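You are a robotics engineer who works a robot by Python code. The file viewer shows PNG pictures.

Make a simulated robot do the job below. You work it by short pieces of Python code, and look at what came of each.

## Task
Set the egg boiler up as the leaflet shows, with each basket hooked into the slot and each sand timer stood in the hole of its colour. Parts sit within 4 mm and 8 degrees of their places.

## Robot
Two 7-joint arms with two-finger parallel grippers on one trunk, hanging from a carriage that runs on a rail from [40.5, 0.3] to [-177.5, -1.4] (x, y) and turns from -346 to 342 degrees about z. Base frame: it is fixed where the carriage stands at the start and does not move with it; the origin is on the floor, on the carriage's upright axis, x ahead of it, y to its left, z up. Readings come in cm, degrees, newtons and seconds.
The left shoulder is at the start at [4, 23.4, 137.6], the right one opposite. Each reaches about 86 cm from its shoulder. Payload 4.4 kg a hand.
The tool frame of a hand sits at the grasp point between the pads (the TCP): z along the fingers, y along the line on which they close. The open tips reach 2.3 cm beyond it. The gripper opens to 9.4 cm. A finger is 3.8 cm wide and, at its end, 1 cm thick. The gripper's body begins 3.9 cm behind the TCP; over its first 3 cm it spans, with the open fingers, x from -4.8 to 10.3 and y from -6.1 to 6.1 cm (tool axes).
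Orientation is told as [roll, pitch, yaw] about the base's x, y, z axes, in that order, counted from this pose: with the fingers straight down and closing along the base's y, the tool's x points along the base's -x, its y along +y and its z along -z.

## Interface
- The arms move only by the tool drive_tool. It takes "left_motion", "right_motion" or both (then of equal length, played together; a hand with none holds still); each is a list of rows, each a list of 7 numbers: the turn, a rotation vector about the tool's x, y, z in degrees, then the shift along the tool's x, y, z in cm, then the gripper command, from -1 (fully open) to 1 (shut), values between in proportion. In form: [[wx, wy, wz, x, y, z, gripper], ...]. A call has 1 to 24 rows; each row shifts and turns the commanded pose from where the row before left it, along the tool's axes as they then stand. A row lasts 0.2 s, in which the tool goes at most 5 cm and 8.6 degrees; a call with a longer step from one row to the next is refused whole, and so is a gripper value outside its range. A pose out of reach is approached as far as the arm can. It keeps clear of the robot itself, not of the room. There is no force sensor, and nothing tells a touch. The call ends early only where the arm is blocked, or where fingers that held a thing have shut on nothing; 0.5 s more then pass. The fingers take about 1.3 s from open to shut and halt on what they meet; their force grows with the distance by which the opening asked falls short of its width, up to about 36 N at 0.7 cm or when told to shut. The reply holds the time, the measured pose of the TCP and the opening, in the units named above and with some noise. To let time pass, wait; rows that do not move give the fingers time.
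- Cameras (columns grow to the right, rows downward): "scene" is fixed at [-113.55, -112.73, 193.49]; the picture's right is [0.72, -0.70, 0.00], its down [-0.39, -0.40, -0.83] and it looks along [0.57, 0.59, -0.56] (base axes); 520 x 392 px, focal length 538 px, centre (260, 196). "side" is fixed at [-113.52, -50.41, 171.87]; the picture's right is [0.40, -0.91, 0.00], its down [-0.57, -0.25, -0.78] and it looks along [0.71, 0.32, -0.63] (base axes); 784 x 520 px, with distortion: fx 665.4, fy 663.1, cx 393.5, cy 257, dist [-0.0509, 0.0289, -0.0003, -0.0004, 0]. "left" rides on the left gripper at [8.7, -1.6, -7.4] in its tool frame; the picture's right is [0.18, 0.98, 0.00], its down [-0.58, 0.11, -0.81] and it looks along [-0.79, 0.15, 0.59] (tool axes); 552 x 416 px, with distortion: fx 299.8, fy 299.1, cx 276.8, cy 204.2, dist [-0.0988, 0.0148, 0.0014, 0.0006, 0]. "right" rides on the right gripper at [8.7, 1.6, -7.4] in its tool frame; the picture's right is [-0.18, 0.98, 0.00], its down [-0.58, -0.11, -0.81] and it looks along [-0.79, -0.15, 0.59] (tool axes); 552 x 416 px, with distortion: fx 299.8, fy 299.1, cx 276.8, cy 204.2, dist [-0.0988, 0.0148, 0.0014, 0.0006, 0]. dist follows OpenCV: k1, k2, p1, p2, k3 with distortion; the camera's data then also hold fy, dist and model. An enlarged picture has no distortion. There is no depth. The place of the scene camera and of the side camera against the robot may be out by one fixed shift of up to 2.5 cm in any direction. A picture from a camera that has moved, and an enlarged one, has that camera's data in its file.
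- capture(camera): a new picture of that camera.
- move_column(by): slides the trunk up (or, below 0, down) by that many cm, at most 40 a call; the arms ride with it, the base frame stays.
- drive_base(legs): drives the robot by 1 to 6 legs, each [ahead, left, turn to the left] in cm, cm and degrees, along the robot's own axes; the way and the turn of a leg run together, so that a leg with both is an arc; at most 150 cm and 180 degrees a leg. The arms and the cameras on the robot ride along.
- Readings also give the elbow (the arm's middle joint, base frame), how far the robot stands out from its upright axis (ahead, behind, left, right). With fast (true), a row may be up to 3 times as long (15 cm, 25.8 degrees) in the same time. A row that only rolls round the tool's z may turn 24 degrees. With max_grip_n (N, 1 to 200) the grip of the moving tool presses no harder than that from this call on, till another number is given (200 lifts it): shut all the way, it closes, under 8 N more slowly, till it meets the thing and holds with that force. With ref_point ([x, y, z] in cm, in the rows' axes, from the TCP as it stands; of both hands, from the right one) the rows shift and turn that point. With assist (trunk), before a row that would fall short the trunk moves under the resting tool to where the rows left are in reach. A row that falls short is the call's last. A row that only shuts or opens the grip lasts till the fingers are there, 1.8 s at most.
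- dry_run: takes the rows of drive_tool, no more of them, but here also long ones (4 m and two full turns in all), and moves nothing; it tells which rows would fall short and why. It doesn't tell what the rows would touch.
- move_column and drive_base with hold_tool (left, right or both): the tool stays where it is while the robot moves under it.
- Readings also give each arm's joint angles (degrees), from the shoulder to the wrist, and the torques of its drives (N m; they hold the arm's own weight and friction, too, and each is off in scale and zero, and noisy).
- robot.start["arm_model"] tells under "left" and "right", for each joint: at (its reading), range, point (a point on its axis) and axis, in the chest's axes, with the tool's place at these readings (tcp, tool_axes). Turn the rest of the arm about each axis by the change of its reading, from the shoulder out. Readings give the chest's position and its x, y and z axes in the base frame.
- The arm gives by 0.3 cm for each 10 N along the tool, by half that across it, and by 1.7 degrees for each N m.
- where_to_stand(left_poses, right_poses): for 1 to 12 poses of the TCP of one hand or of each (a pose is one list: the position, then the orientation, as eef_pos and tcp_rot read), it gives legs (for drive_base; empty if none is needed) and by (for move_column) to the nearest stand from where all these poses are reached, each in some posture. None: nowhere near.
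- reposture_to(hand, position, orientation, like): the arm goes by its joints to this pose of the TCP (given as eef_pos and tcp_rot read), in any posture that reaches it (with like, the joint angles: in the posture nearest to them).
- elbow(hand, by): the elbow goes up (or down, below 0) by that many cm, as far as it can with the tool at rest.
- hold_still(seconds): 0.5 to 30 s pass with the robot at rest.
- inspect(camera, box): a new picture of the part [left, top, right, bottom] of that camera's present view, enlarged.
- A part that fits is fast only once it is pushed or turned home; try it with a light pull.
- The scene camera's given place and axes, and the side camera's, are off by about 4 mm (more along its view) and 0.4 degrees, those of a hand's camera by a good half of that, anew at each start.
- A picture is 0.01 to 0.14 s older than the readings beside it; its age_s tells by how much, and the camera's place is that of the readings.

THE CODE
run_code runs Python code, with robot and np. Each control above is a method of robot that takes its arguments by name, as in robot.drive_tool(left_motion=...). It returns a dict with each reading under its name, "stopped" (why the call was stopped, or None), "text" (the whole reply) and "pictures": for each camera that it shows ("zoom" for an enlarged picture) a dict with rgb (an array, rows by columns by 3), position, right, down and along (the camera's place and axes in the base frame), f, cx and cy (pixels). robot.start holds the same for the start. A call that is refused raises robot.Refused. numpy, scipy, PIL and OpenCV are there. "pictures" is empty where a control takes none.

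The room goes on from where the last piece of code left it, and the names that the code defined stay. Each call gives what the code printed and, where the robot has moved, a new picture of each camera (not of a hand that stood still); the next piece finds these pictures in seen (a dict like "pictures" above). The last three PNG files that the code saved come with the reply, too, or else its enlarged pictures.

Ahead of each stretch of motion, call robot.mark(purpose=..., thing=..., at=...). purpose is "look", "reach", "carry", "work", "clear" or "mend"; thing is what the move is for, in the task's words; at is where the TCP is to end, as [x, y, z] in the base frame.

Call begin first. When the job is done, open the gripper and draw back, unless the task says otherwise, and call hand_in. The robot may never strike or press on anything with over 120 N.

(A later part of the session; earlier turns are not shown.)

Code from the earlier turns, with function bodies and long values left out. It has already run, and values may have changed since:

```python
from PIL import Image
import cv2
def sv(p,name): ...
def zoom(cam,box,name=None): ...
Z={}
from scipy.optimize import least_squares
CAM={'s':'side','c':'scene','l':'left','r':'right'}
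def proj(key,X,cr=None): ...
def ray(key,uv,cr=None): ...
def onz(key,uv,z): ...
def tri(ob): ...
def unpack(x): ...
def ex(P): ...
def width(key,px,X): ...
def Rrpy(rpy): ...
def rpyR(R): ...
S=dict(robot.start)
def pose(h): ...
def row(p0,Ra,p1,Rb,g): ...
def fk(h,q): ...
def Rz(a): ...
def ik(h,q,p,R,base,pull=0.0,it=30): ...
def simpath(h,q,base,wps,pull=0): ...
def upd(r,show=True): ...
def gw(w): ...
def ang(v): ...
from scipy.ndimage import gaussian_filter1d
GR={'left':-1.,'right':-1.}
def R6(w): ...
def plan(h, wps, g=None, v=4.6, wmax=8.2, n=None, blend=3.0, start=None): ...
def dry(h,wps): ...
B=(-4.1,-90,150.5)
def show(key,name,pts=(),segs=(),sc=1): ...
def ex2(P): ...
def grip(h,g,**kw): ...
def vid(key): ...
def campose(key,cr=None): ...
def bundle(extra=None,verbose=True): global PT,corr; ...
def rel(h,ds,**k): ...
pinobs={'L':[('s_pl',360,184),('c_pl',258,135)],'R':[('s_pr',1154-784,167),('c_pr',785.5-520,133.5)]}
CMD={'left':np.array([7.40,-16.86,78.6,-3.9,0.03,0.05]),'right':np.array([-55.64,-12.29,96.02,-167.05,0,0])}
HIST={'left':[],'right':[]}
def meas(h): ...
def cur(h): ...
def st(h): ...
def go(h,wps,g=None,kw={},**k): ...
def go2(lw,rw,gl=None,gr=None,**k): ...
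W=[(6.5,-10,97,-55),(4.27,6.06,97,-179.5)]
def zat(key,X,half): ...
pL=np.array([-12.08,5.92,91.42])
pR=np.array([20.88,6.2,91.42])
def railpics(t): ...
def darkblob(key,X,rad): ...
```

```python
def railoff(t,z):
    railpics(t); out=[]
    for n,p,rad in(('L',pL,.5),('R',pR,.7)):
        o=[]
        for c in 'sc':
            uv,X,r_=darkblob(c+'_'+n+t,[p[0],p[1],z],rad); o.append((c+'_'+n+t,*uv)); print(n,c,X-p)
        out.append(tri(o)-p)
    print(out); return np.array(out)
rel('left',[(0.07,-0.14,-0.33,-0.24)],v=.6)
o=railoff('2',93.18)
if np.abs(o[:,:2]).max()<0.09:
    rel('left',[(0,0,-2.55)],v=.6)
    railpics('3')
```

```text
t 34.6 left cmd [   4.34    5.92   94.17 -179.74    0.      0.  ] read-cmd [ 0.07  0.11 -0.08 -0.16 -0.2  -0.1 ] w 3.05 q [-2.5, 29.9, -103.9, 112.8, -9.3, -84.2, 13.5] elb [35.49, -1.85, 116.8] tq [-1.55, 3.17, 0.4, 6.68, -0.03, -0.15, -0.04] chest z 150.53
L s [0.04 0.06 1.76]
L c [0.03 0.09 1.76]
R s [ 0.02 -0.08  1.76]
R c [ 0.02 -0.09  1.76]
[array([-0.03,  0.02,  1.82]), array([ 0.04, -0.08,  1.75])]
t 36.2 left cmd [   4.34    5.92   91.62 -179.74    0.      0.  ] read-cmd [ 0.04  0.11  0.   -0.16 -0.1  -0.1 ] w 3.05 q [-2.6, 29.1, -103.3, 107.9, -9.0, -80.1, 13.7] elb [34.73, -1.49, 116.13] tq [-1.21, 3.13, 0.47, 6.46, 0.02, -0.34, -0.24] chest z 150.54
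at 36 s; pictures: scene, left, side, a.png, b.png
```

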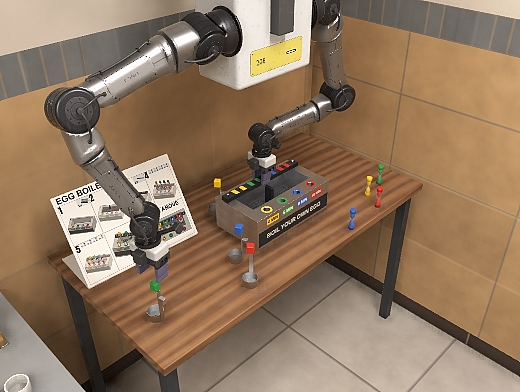

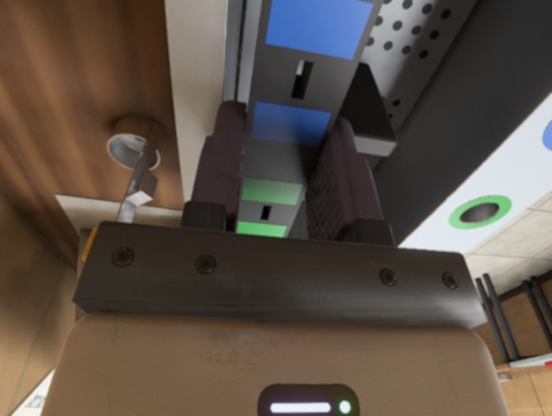

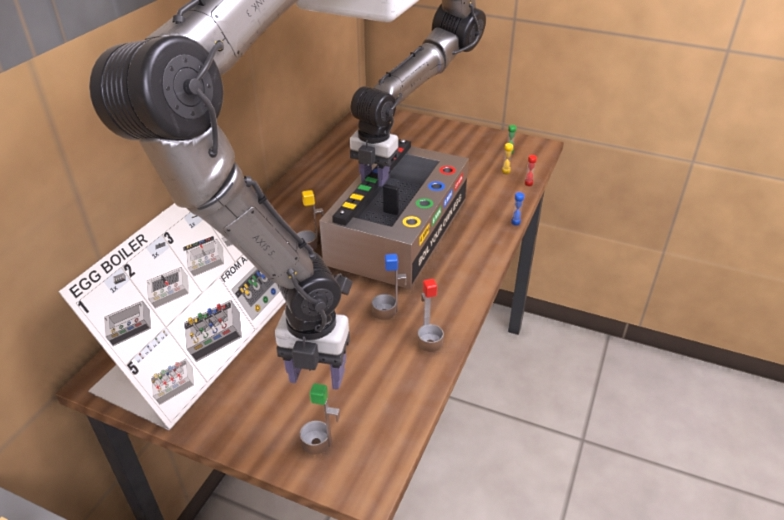

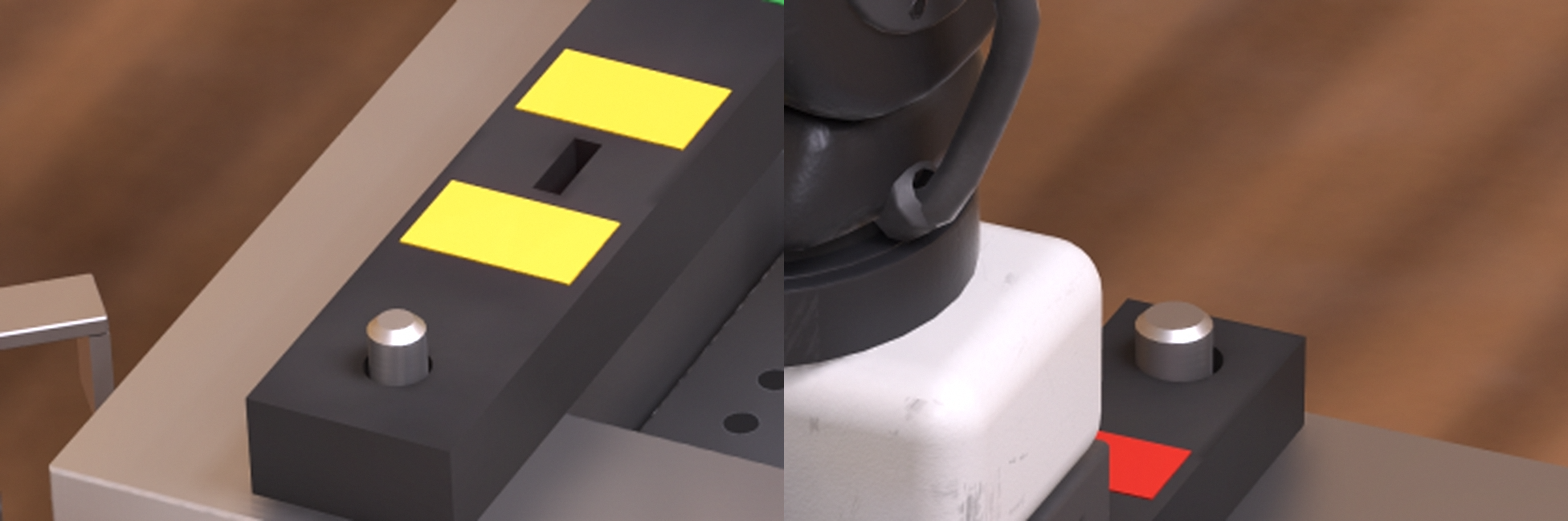

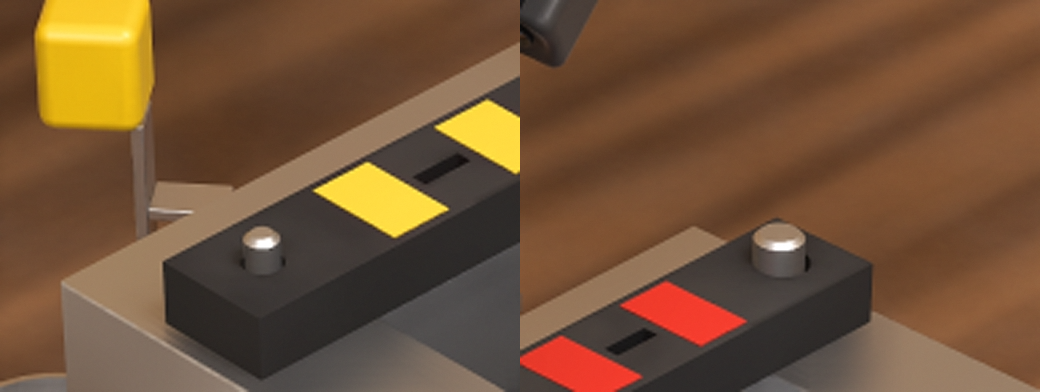

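```python
print(tri([('s_L1',229,228),('c_L1',153,154)]),tri([('s_L3',248,399),('c_L3',164,264)]))
print(tri([('s_R1',1289-784,175),('c_R1',864-520,155)]),tri([('s_R3',1306-784,337),('c_R3',872-520,264)]))
robot.mark(purpose='work',thing='slotted rail',at=[4.34,5.92,91.35])
rel('left',[(0,0,-0.28)],v=.6)
railpics('4')
def shift(k1,k2,box):
    a=Z[k1]['rgb'].mean(2).astype(np.float32);b=Z[k2]['rgb'].mean(2).astype(np.float32); l,t,r_,bt=box
    m=cv2.matchTemplate(b,a[t:bt,l:r_],cv2.TM_CCOEFF_NORMED); j,i=np.unravel_index(m.argmax(),m.shape); return i-l,j-t,m.max()
print(shift('s_L3','s_L4',(390,160,640,300)),shift('c_R3','c_R4',(80,270,240,360)))
```

```text
[-13.69   7.49  93.51] [-13.58   7.45  90.64]
[22.27  4.85 93.53] [22.37  4.55 90.65]
t 36.8 left cmd [   4.34    5.92   91.34 -179.74    0.      0.  ] read-cmd [ 0.04  0.11  0.26 -0.06 -0.1   0.  ] w 3.05 q [-2.7, 29.0, -103.3, 107.8, -9.2, -80.1, 13.8] elb [34.73, -1.49, 116.13] tq [-1.39, 4.16, 0.61, 4.32, 0.1, 0.05, -0.15] chest z 150.55
(np.int64(1), np.int64(1), np.float32(0.9977599)) (np.int64(0), np.int64(0), np.float32(0.9958417))
at 37 s; pictures: scene, side, a.png, b.png
```

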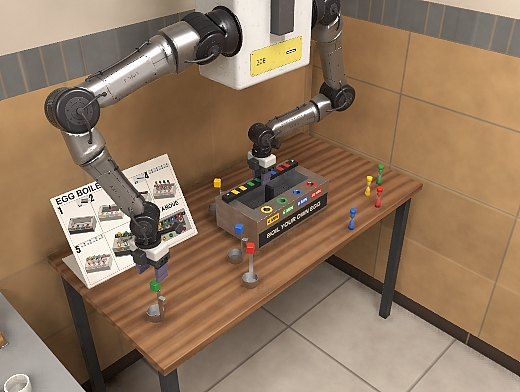

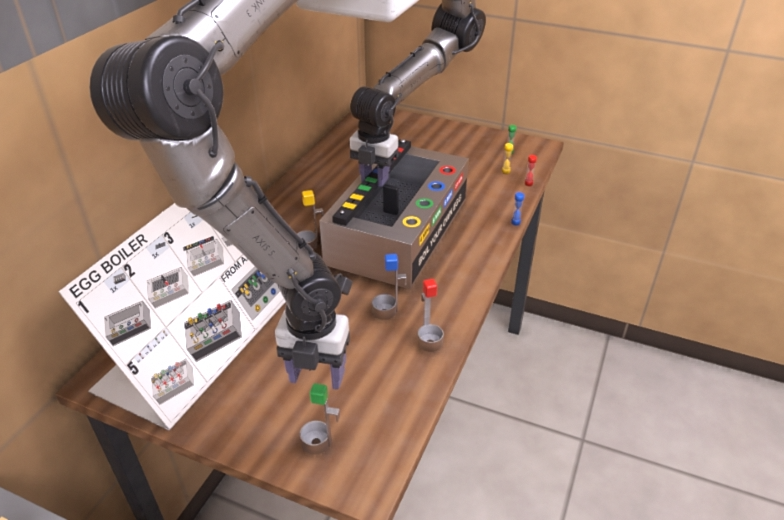

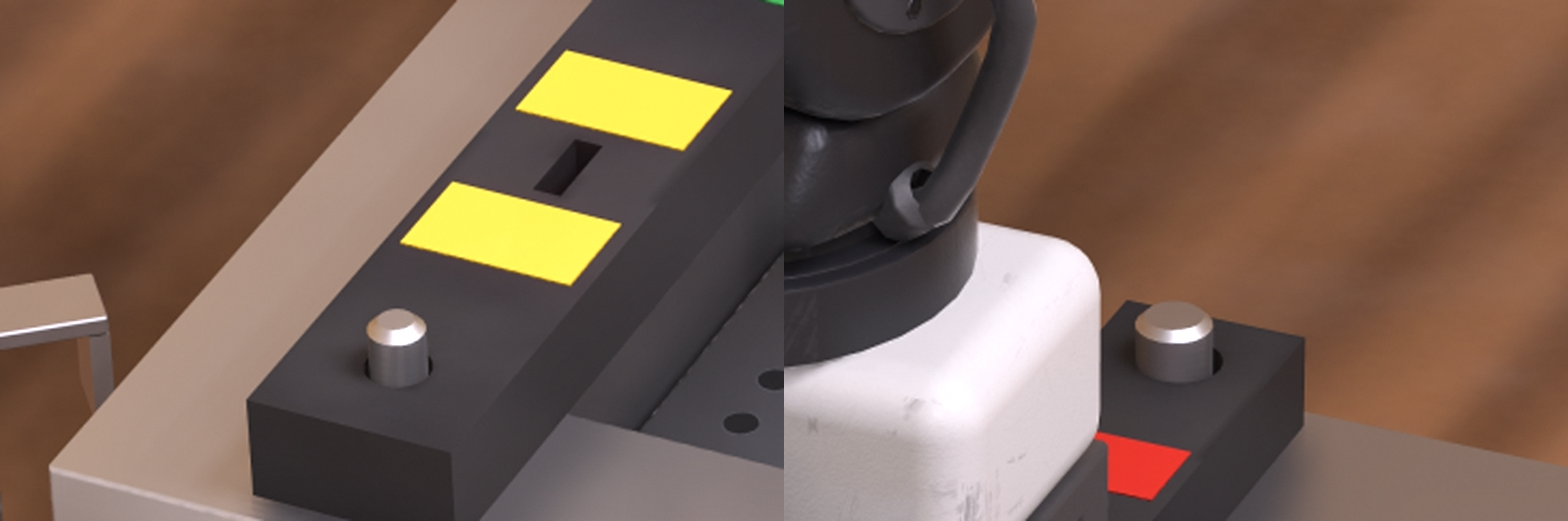

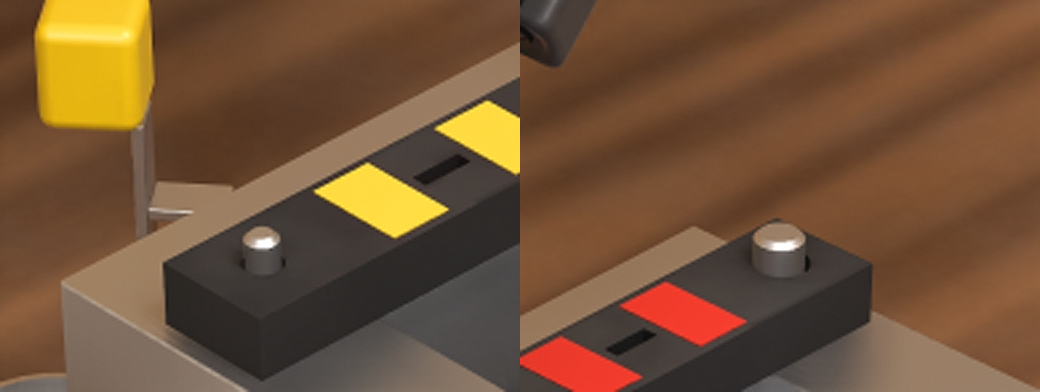

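```python
robot.mark(purpose='clear',thing='slotted rail',at=[38.06,-22.75,90.5])
rel('left',[(0,0,0.26)],v=.6)
grip('left',gw(4.8))
c=cur('left')
go('left',[(c[0],c[1],97.5,c[3]),(36,-21,96,-180),(38.06,-22.75,90.5,-180)],blend=4)
robot.mark(purpose='reach',thing='green basket',at=[-55.23,-12.01,90.2])
go('right',[(-55.23,-12.01,93.5,-168),(-55.23,-12.01,90.2,-168)],v=2.5)
Z['r_2']=zoom('right',[170,0,400,230],'a.png')
grip('right',1,max_grip_n=20)
Z['r_3']=zoom('right',[170,0,400,230],'b.png')
```

```text
t 37.4 left cmd [   4.34    5.92   91.6  -179.74    0.      0.  ] read-cmd [ 0.04  0.11  0.01 -0.06 -0.1   0.  ] w 3.05 q [-2.7, 29.1, -103.3, 107.9, -9.2, -80.1, 13.7] elb [34.73, -1.49, 116.13] tq [-1.7, 3.23, 0.57, 6.32, -0.17, -0.28, -0.15] chest z 150.53
t 38.2 left cmd [   4.34    5.92   91.6  -179.74    0.      0.  ] read-cmd [ 0.04  0.11 -0.   -0.06 -0.1   0.  ] w 4.85 q [-2.7, 29.1, -103.3, 107.9, -9.2, -80.1, 13.7] elb [34.73, -1.49, 116.13] tq [-0.62, 3.5, 0.29, 6.01, 0.0, -0.22, -0.11] chest z 150.54
t 41.3 left cmd [  38.06  -22.75   90.5  -180.      0.      0.  ] read-cmd [-0.04  0.1  -0.02  0.2  -0.1  -0.1 ] w 4.85 q [29.0, 65.8, -98.2, 97.2, 38.4, -36.1, -28.7] elb [52.24, -12.69, 134.43] tq [8.35, 15.3, 5.16, 1.16, -0.21, -0.28, -0.09] chest z 150.49
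t 42.5 right cmd [ -55.23  -12.01   90.2  -168.      0.      0.  ] read-cmd [ 0.03  0.02  0.    0.2  -0.2  -0.1 ] w 5.53 q [-18.4, 71.4, -52.7, 93.4, 39.6, -27.7, 119.6] elb [-62.16, -1.13, 136.42] tq [1.7, 14.12, 2.76, 2.06, 0.17, -0.16, 0.03] chest z 150.49
t 44.5 right cmd [ -55.23  -12.01   90.2  -168.      0.      0.  ] read-cmd [ 0.14  0.08 -0.04  0.2  -0.2  -0.1 ] w 2.36 q [-18.5, 71.5, -52.6, 93.5, 39.6, -27.7, 119.6] elb [-62.14, -0.79, 136.35] tq [3.16, 13.94, 2.32, 1.34, 0.16, 0.05, -0.11] chest z 150.49
at 45 s; pictures: scene, right, left, side, a.png, b.png
```

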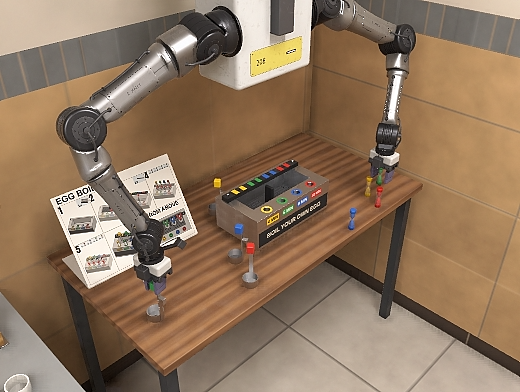

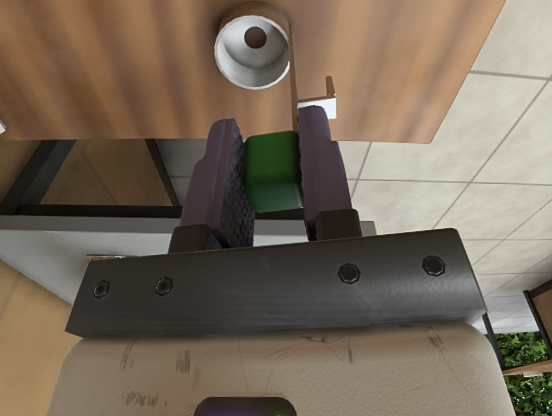

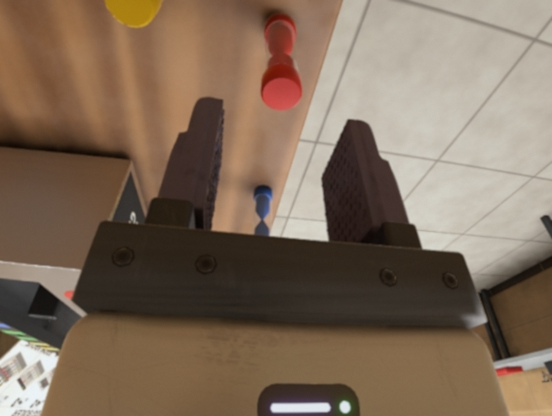

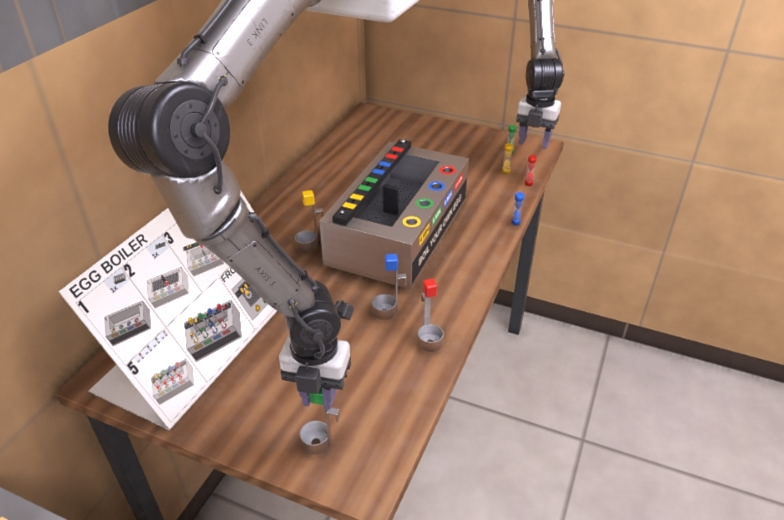

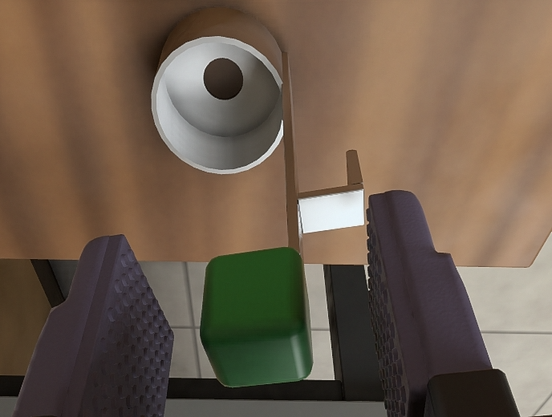

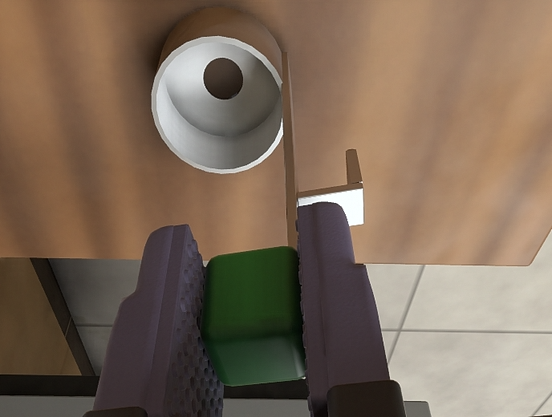

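```python
from scipy.ndimage import map_coordinates
ZR=90.64
def ortho(key,c,z,hx,hy,res=0.02,yaw=0):
    xs=np.arange(-hx,hx,res)+res/2; ys=-(np.arange(-hy,hy,res)+res/2); X,Y=np.meshgrid(xs,ys)
    P=np.c_[X.ravel(),Y.ravel(),0*X.ravel()]@Rz(yaw).T+[c[0],c[1],z]
    uv=proj(key,P).astype(np.float32)-.5
    return cv2.remap(Z[key]['rgb'],uv[:,0].reshape(X.shape),uv[:,1].reshape(X.shape),cv2.INTER_CUBIC),P[:,0].reshape(X.shape),P[:,1].reshape(X.shape)
def sat(im): im=im.astype(float); return im.max(2)-im.min(2)
SL={}; ims=[]
for n,s in zip('ygbr',(-11.25,-3.75,3.75,11.25)):
    c=np.array([4.42+s,6.05+s*0.005,ZR]); row_=[];cs=[]
    for cam in 'sc':
        k=cam+'_sl'+n; zat(k,c,20); im,X,Y=ortho(k,c,ZR,3.4,1.5); sa=sat(im); m=sa>0.5*np.percentile(sa,90)
        cs.append([X[m].mean(),Y[m].mean()]); row_.append(im)
    SL[n]=np.r_[np.mean(cs,0),ZR]; print(n,np.array(cs).ravel()); ims.append(np.hstack(row_))
Image.fromarray(np.clip(np.vstack(ims)*1.6,0,255).astype(np.uint8)).save('a.png')
print('tip outer +x corner',tri([('r_1',425,78),('r_2',356,150),('s_g2',567,428),('c_g',310,209)]),'inner',tri([('r_1',410,80),('r_2',346,152)]))
print('tip outer -x corner',tri([('s_g2',541,499),('c_g',294,222)]), 'under',tri([('s_g2',535,420),('c_g',291,199)]))
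print(proj('r_2',PT['g_hook']),proj('r_2',PT['g_hook2']),proj('r_2',PT['g_hook3']))
```

```text
y [-6.81  5.97 -6.8   6.  ]
g [0.69 6.01 0.72 6.03]
b [8.19 6.06 8.19 6.07]
r [15.68  6.1  15.68  6.11]
tip outer +x corner [-54.09 -14.8   83.72] inner [-54.04 -14.47  83.94]
tip outer -x corner [-55.3  -15.1   83.86] under [-55.19 -15.03  85.32]
[364.97 187.55] [365.31 223.17] [298.84 196.92]
at 45 s; pictures: a.png
```

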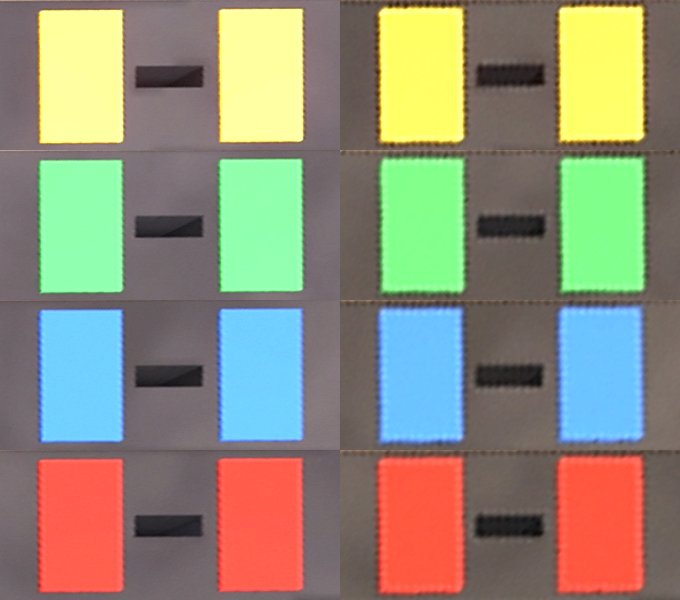

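```python
for n in SL: SL[n]=SL[n]-[0.03,0.02,0]
HK=np.array([-0.04,2.84,6.35]); RY=0.31
def tcp_for(n,dz): return SL[n]+[0,0,dz]-Rrpy([0,0,RY])@HK
t=tcp_for('g',0.4); print(t)
W=[(-55.23,-12.01,92.5,-168),(-46,-19,107.5,-125),(-26,-21,108,-70),(t[0],t[1]-1.3,107.5,RY)]
W2=[(t[0],t[1]-1.3,t[2]+1.8,RY),(t[0],t[1]-0.12,t[2],RY)]
print(len(plan('right',W,wmax=8.5,blend=6)[0]),dry('right',W+W2))
simpath('right',S['right_joint angles'],B,W+W2)
```

```text
[ 0.65  3.16 97.39]
22 every row is in reach
right (-55.23, -12.01, 92.5, -168) q [-21.  75. -51.  98.  38. -28. 124.] err 0.0 elbow [-63.  -2. 139.] max [-63.  -1.]
right (-46, -19, 107.5, -125) q [-11.  88. -49. 129.  41. -50.  94.] err 0.0 elbow [-65.  -5. 147.] max [-64.  -3.]
right (-26, -21, 108, -70) q [  7.  54. -60. 138.  30. -91.  50.] err 0.0 elbow [-56.  -8. 126.] max [-56.  -5.]
right (np.float64(0.6478419059610576), np.float64(1.8608354508062284), 107.5, 0.31) q [   7.    7. -106.  123.    5. -114.   18.] err 0.0 elbow [-29.  -7. 113.] max [-29.  -7.]
right (np.float64(0.6478419059610576), np.float64(1.8608354508062284), np.float64(99.19), 0.31) q [   7.    9. -107.  110.    4.  -99.   17.] err 0.0 elbow [-31.  -8. 113.] max [-30.  -8.]
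right (np.float64(0.6478419059610576), np.float64(3.0408354508062283), np.float64(97.39), 0.31) q [   6.    9. -108.  107.    3.  -96.   18.] err 0.0 elbow [-31.  -7. 113.] max [-31.  -7.]
at 45 s; pictures: scene, side
```

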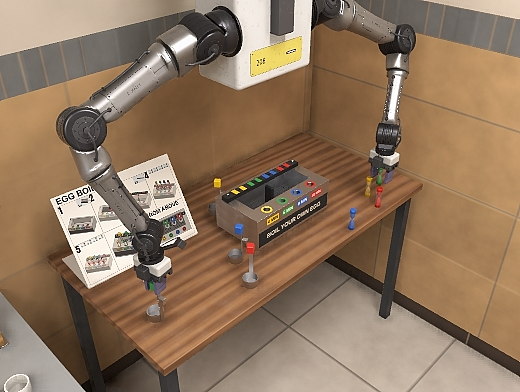

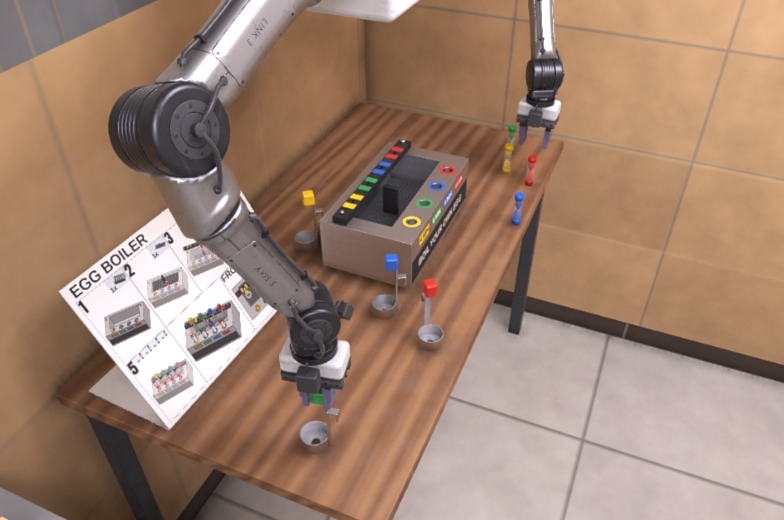

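```python
robot.mark(purpose='carry',thing='green basket',at=[float(t[0]),float(t[1]),95.55])
go('right',W,wmax=8.5,blend=6)
Z['r_4']=zoom('right',[170,0,400,230])
sh=shift('r_3','r_4',(190,45,260,110)); print(sh)
if abs(sh[0])<4 and abs(sh[1])<4:
    go('right',W2,v=2.5,blend=1.5)
def hookpics(n,t):
    Z['r_h'+t]=zoom('right',[280,40,400,130]); zat('s_h'+t,SL[n]+[0,0,1.2],14); zat('c_h'+t,SL[n]+[0,0,1.2],10)
def slotsegs(n):
    c=[SL[n]+Rz(RY)@[a*.68,b*.22,0] for a,b in((1,1),(1,-1),(-1,-1),(-1,1))]; return [(c[i],c[(i+1)%4]) for i in range(4)]
hookpics('g','1')
for k,f in(('r_h1','a.png'),('s_h1','b.png'),('c_h1','c.png')): show(k,f)
```

```text
t 49.4 right cmd [  0.65   1.86 107.5    0.31   0.     0.  ] read-cmd [ 0.13  0.28  0.   -0.01  0.2  -0.2 ] w 2.36 q [7.4, 6.3, -107.1, 122.6, 5.8, -114.0, 19.0] elb [-28.85, -7.93, 113.09] tq [1.6, -4.9, 0.44, 9.43, 0.29, 0.03, 0.02] chest z 150.49
(np.int64(-114), np.int64(114), np.float32(0.8079559))
at 49 s; pictures: scene, right, side, a.png, b.png, c.png
```

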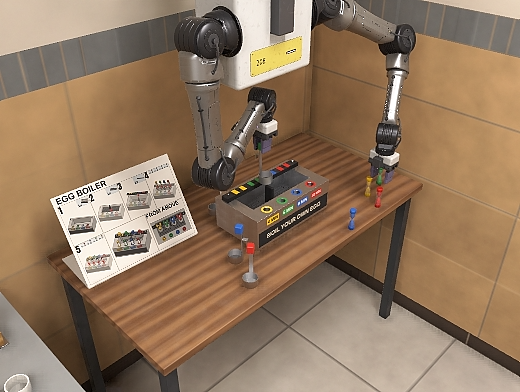

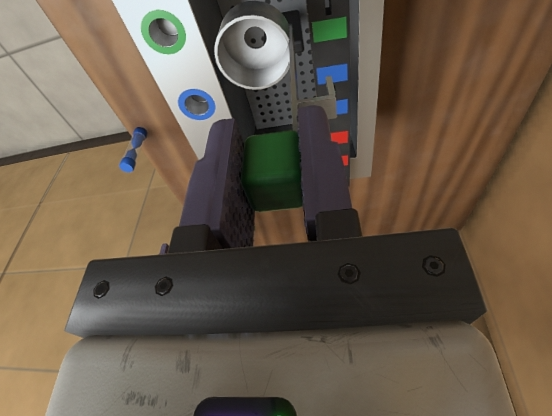

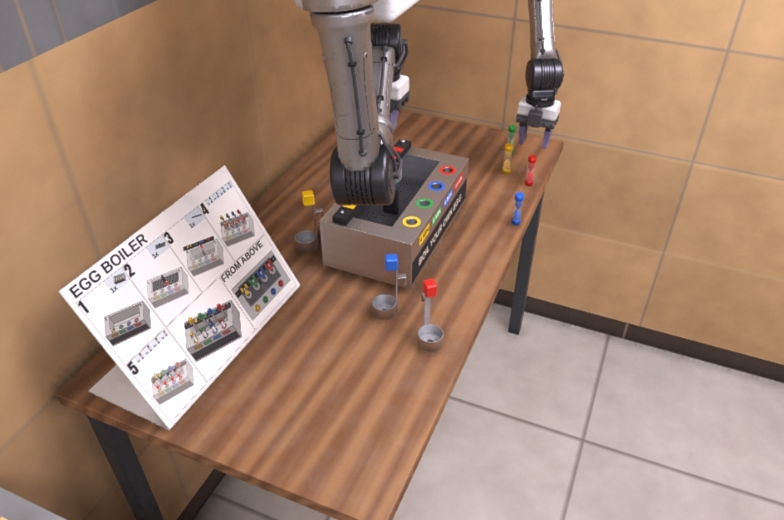

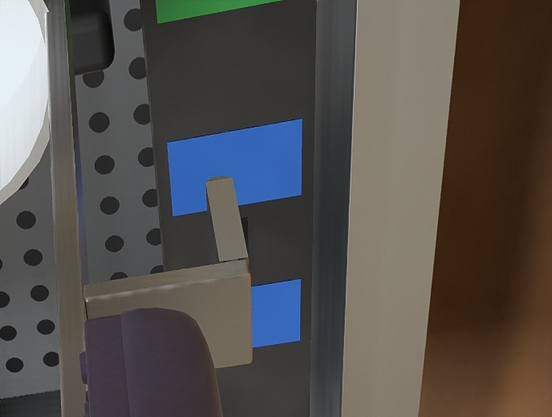

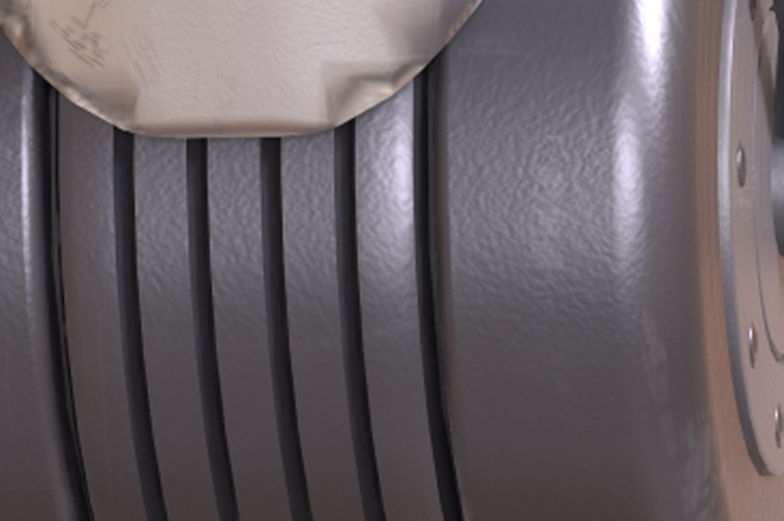

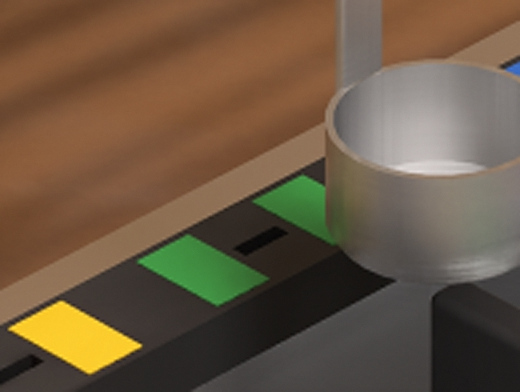

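```python
Z['r_5']=seen['right']
print(proj('r_5',PT['hg']),proj('r_5',PT['hb']),onz('r_5',(163.5,32),89.03)-PT['hg'],onz('r_5',(197,104),89.03)-PT['hb'])
go('right',[(t[0],t[1]-1.3,t[2]+1.8,RY),(t[0],t[1]-0.25,t[2],RY)],v=2.5,blend=1.5)
hookpics('g','1')
for k,f in(('r_h1','a.png'),('c_h1','c.png')): show(k,f,sc=2)
```

```text
[161.8   31.21] [195.58 103.9 ] [ 0.09  0.11 -0.  ] [0.04 0.14 0.  ]
t 51.1 right cmd [ 0.65  2.91 97.39  0.31  0.    0.  ] read-cmd [-0.06  0.15  0.   -0.01  0.1  -0.1 ] w 2.36 q [6.3, 9.0, -108.4, 106.5, 3.1, -96.0, 18.0] elb [-30.51, -7.1, 113.14] tq [0.46, -4.46, 0.31, 10.14, 0.3, -0.03, -0.04] chest z 150.5
at 51 s; pictures: scene, right, side, a.png, c.png
```

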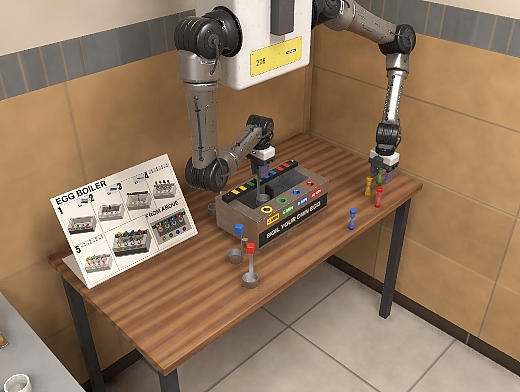

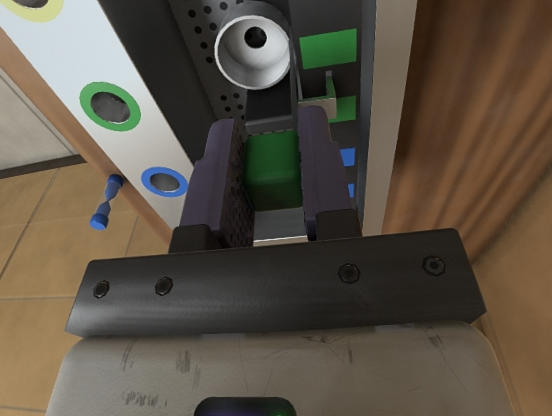

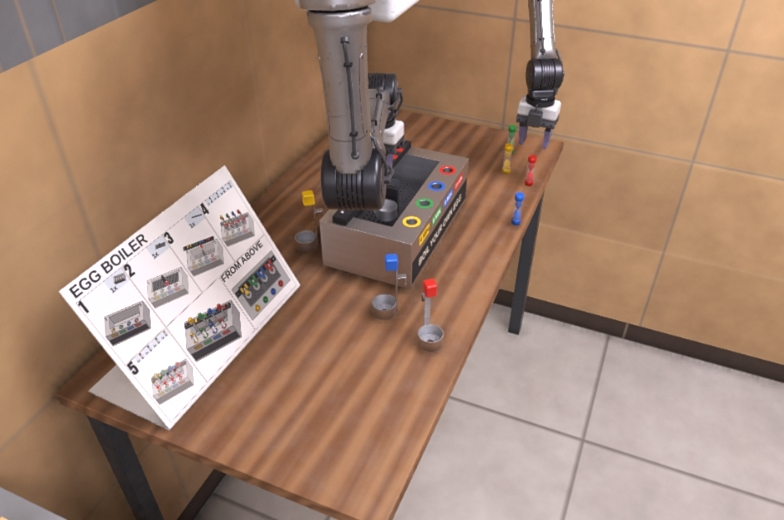

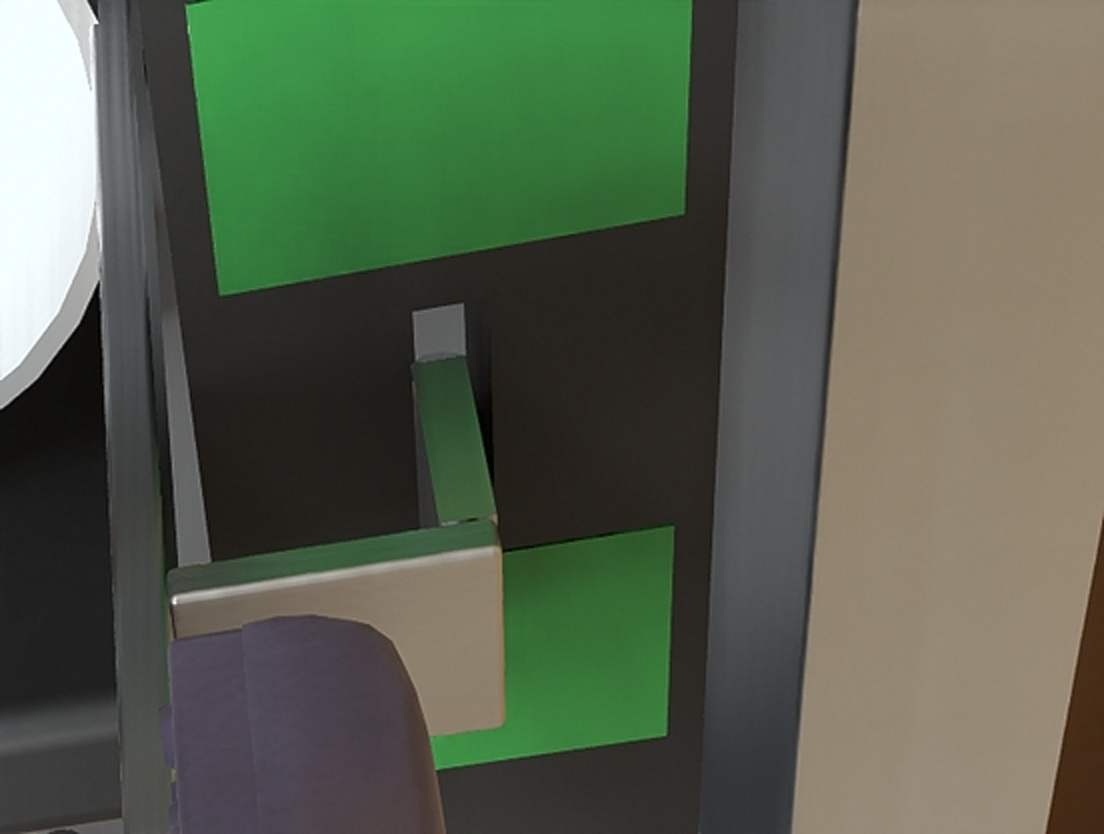

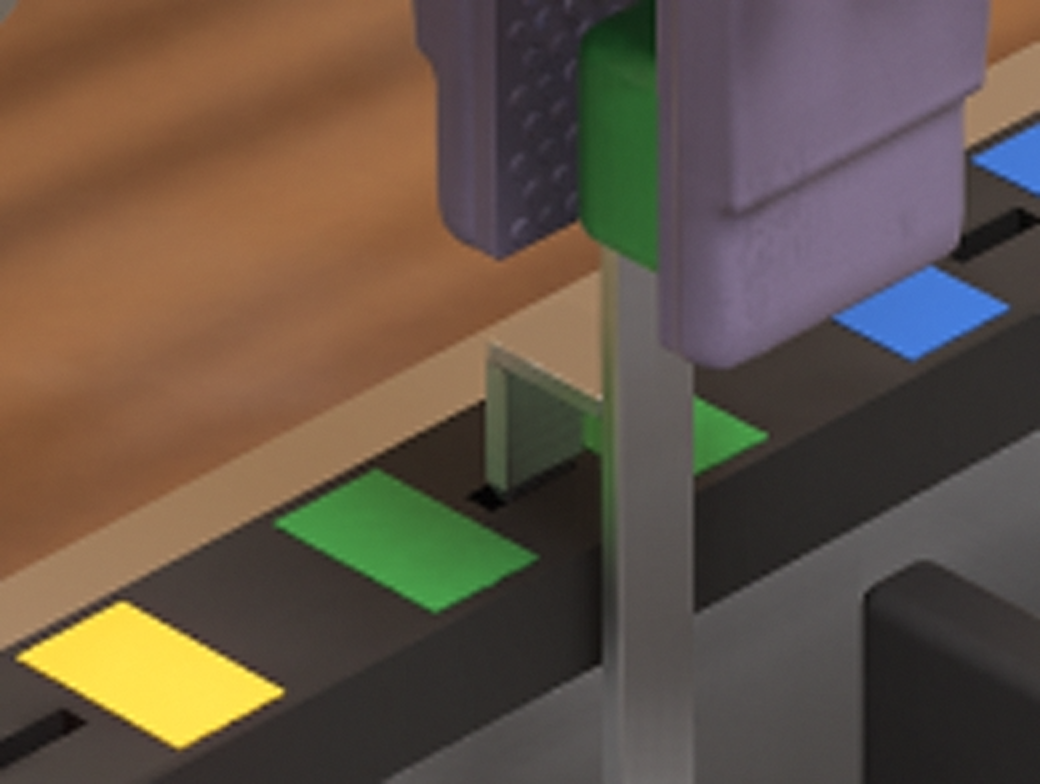

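```python
def loctri(obs,anch,A):
    # triangulate obs after shifting each camera so that its anchor pixel falls on A
    M_=np.zeros((3,3));b=np.zeros(3);L=[]
    for (k,uv),a in zip(obs,anch):
        t_,d=ray(k,uv); t_=t_+A-onz(k,a,A[2]); M=np.eye(3)-np.outer(d,d); M_+=M;b+=M@t_;L.append((M,t_))
    X=np.linalg.solve(M_,b); return X-A,[round(float(np.linalg.norm(M@(X-t_))),3) for M,t_ in L]
h2=lambda u,v:(u/2,v/2)
A=SL['g']+[-.68,0,0]
print(onz('r_h1',h2(451.5,306),ZR)-A,onz('c_h1',h2(480,504.5),ZR)-A)
print('tip',loctri([('r_h1',h2(440,358)),('c_h1',h2(497,492))],[h2(451.5,306),h2(480,504.5)],A))
print('top outer',loctri([('r_h1',h2(499,549)),('c_h1',h2(489,343))],[h2(451.5,306),h2(480,504.5)],A))
print('slot w',np.linalg.norm(onz('r_h1',h2(413,312),ZR)-onz('r_h1',h2(490,300),ZR)),'hook t',np.linalg.norm(onz('r_h1',h2(412,363),ZR+.3)-onz('r_h1',h2(467,355),ZR+.3)))
a=onz('r_h1',h2(500,549),ZR+2);b=onz('r_h1',h2(506,726),ZR+2);print('hook w',b-a)
a=onz('r_h1',h2(499,549),ZR+2);b=onz('r_h1',h2(172,599),ZR+2);print('hook dir',ang(a-b), 'patch dir',ang(onz('r_h1',h2(685,213),ZR)-onz('r_h1',h2(220,296),ZR)))
```

```text
[0.06 0.03 0.  ] [ 0.03 -0.01  0.  ]
tip (array([ 0.21, -0.08,  0.12]), [0.021, 0.021])
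top outer (array([0.22, 0.04, 2.02]), [0.013, 0.013])
slot w 0.4393217813317208 hook t 0.31274697247167504
hook w [1.17 0.02 0.  ]
hook dir 90.13760031929198 patch dir 90.65152942986566
at 51 s; pictures: none, as the robot has not moved
```

```python
rel('right',[(-0.13,0.10,-0.03),(-0.13,0.10,-0.6)],v=.25,blend=.03)
hookpics('g','2')
for k,f in(('r_h2','a.png'),('c_h2','c.png')): show(k,f,sc=2)
```

```text
t 52.4 right cmd [ 0.52  3.01 96.79  0.31  0.    0.  ] read-cmd [ 0.09  0.09 -0.09 -0.01  0.1  -0.1 ] w 2.36 q [6.1, 9.1, -108.4, 105.6, 2.9, -94.9, 18.0] elb [-30.44, -6.91, 113.68] tq [-0.15, -4.95, -0.64, 9.86, 0.18, 0.15, -0.03] chest z 150.5
at 52 s; pictures: scene, right, side, a.png, c.png
```

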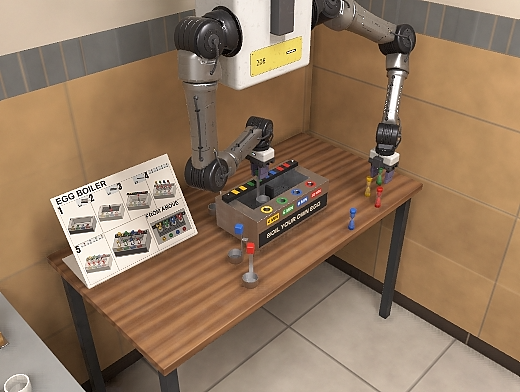

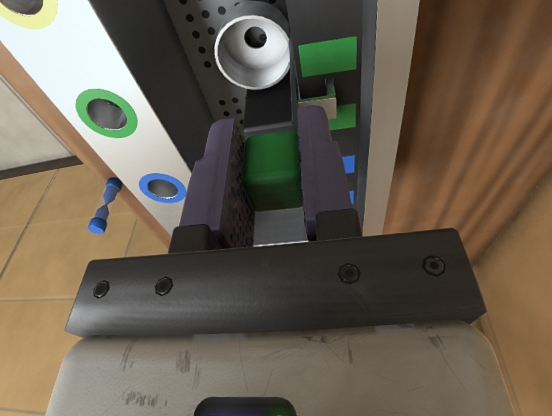

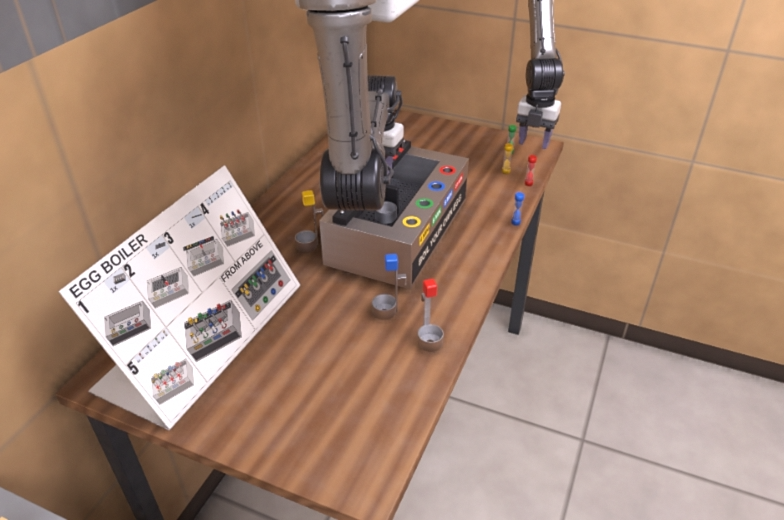

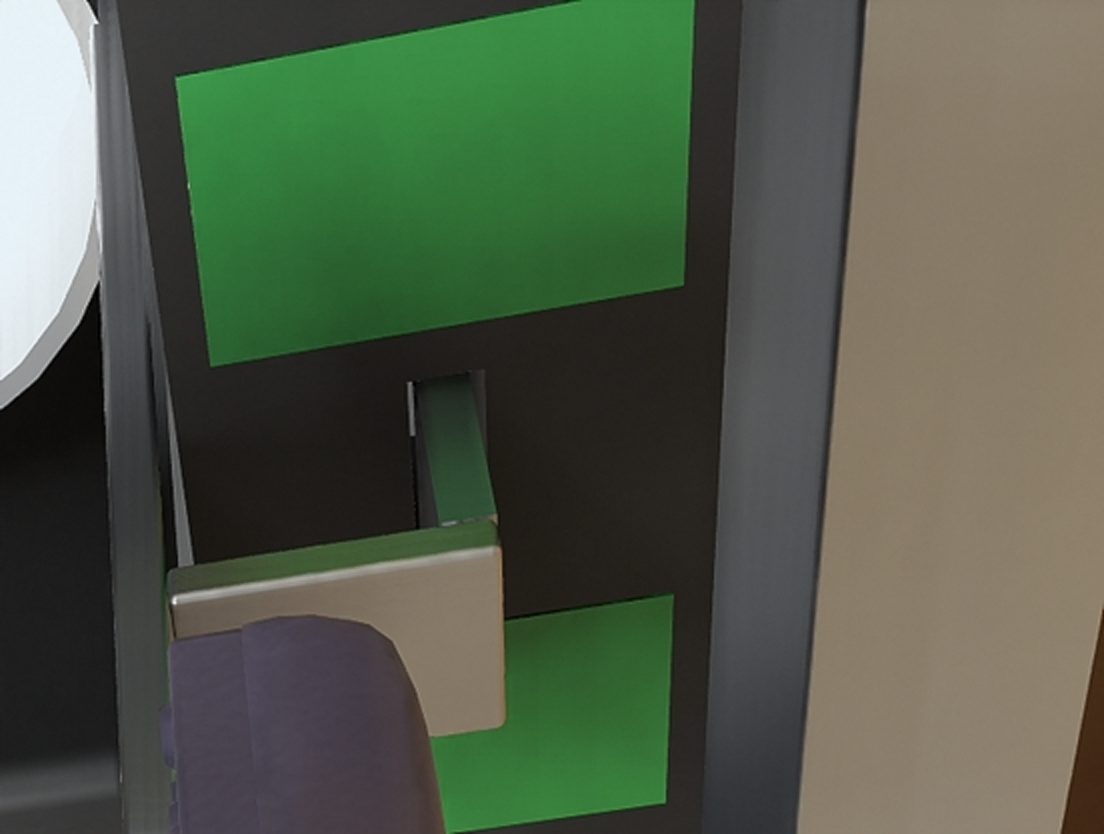

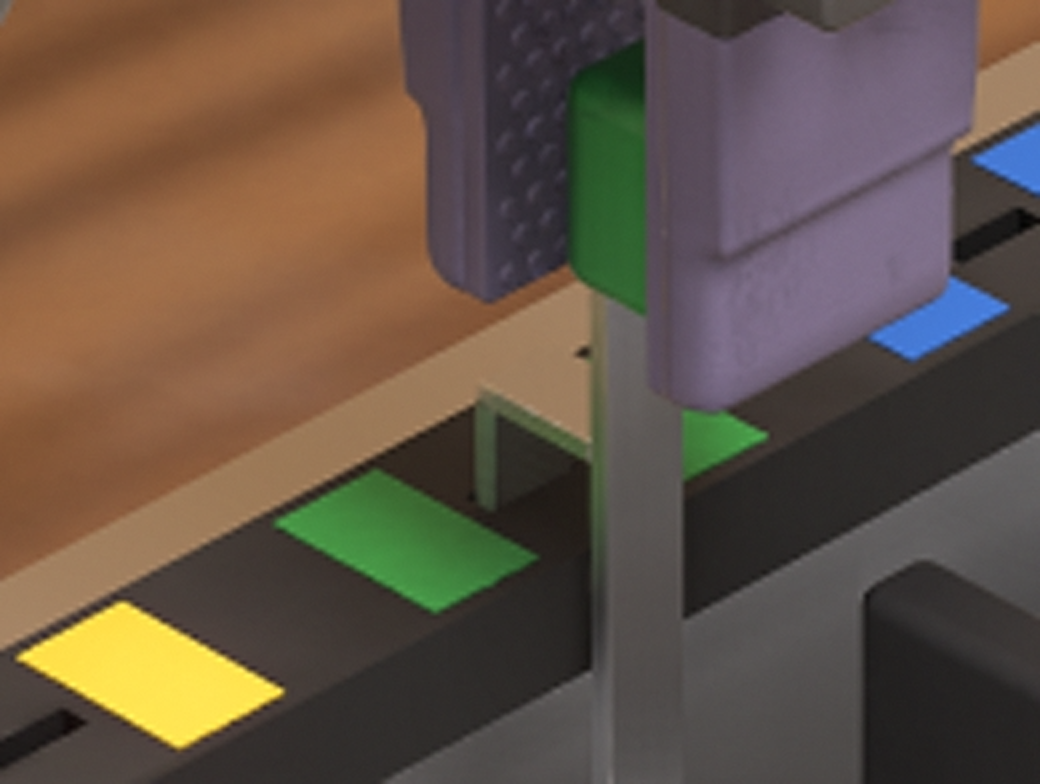

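```python
rel('right',[(0.02,0,-1.27)],v=.6)
hookpics('g','3')
robot.mark(purpose='clear',thing='green basket',at=[0.54,3.0,101])
grip('right',gw(5.5))
hookpics('g','4')
Image.fromarray(np.vstack([np.hstack([Z['r_h3']['rgb'],Z['r_h4']['rgb']])[:, :1040],np.hstack([Z['c_h3']['rgb'],Z['c_h4']['rgb']])])).save('a.png')
```

```text
t 53.4 right cmd [ 0.54  3.01 95.52  0.31  0.    0.  ] read-cmd [ 0.15  0.2   0.07 -0.01  0.   -0.2 ] w 2.36 q [6.0, 9.1, -108.4, 103.5, 2.7, -93.0, 17.8] elb [-30.56, -6.88, 113.17] tq [0.56, -3.98, -0.81, 6.98, 0.08, 0.1, -0.05] chest z 150.51
t 54.4 right cmd [ 0.54  3.01 95.52  0.31  0.    0.  ] read-cmd [ 0.02 -0.04 -0.13 -0.01  0.   -0.2 ] w 5.53 q [6.1, 9.1, -108.3, 103.2, 2.8, -92.7, 17.7] elb [-30.29, -6.93, 112.98] tq [0.61, -3.74, -0.48, 10.19, 0.27, 0.04, 0.0] chest z 150.5
at 54 s; pictures: scene, right, side, a.png
```

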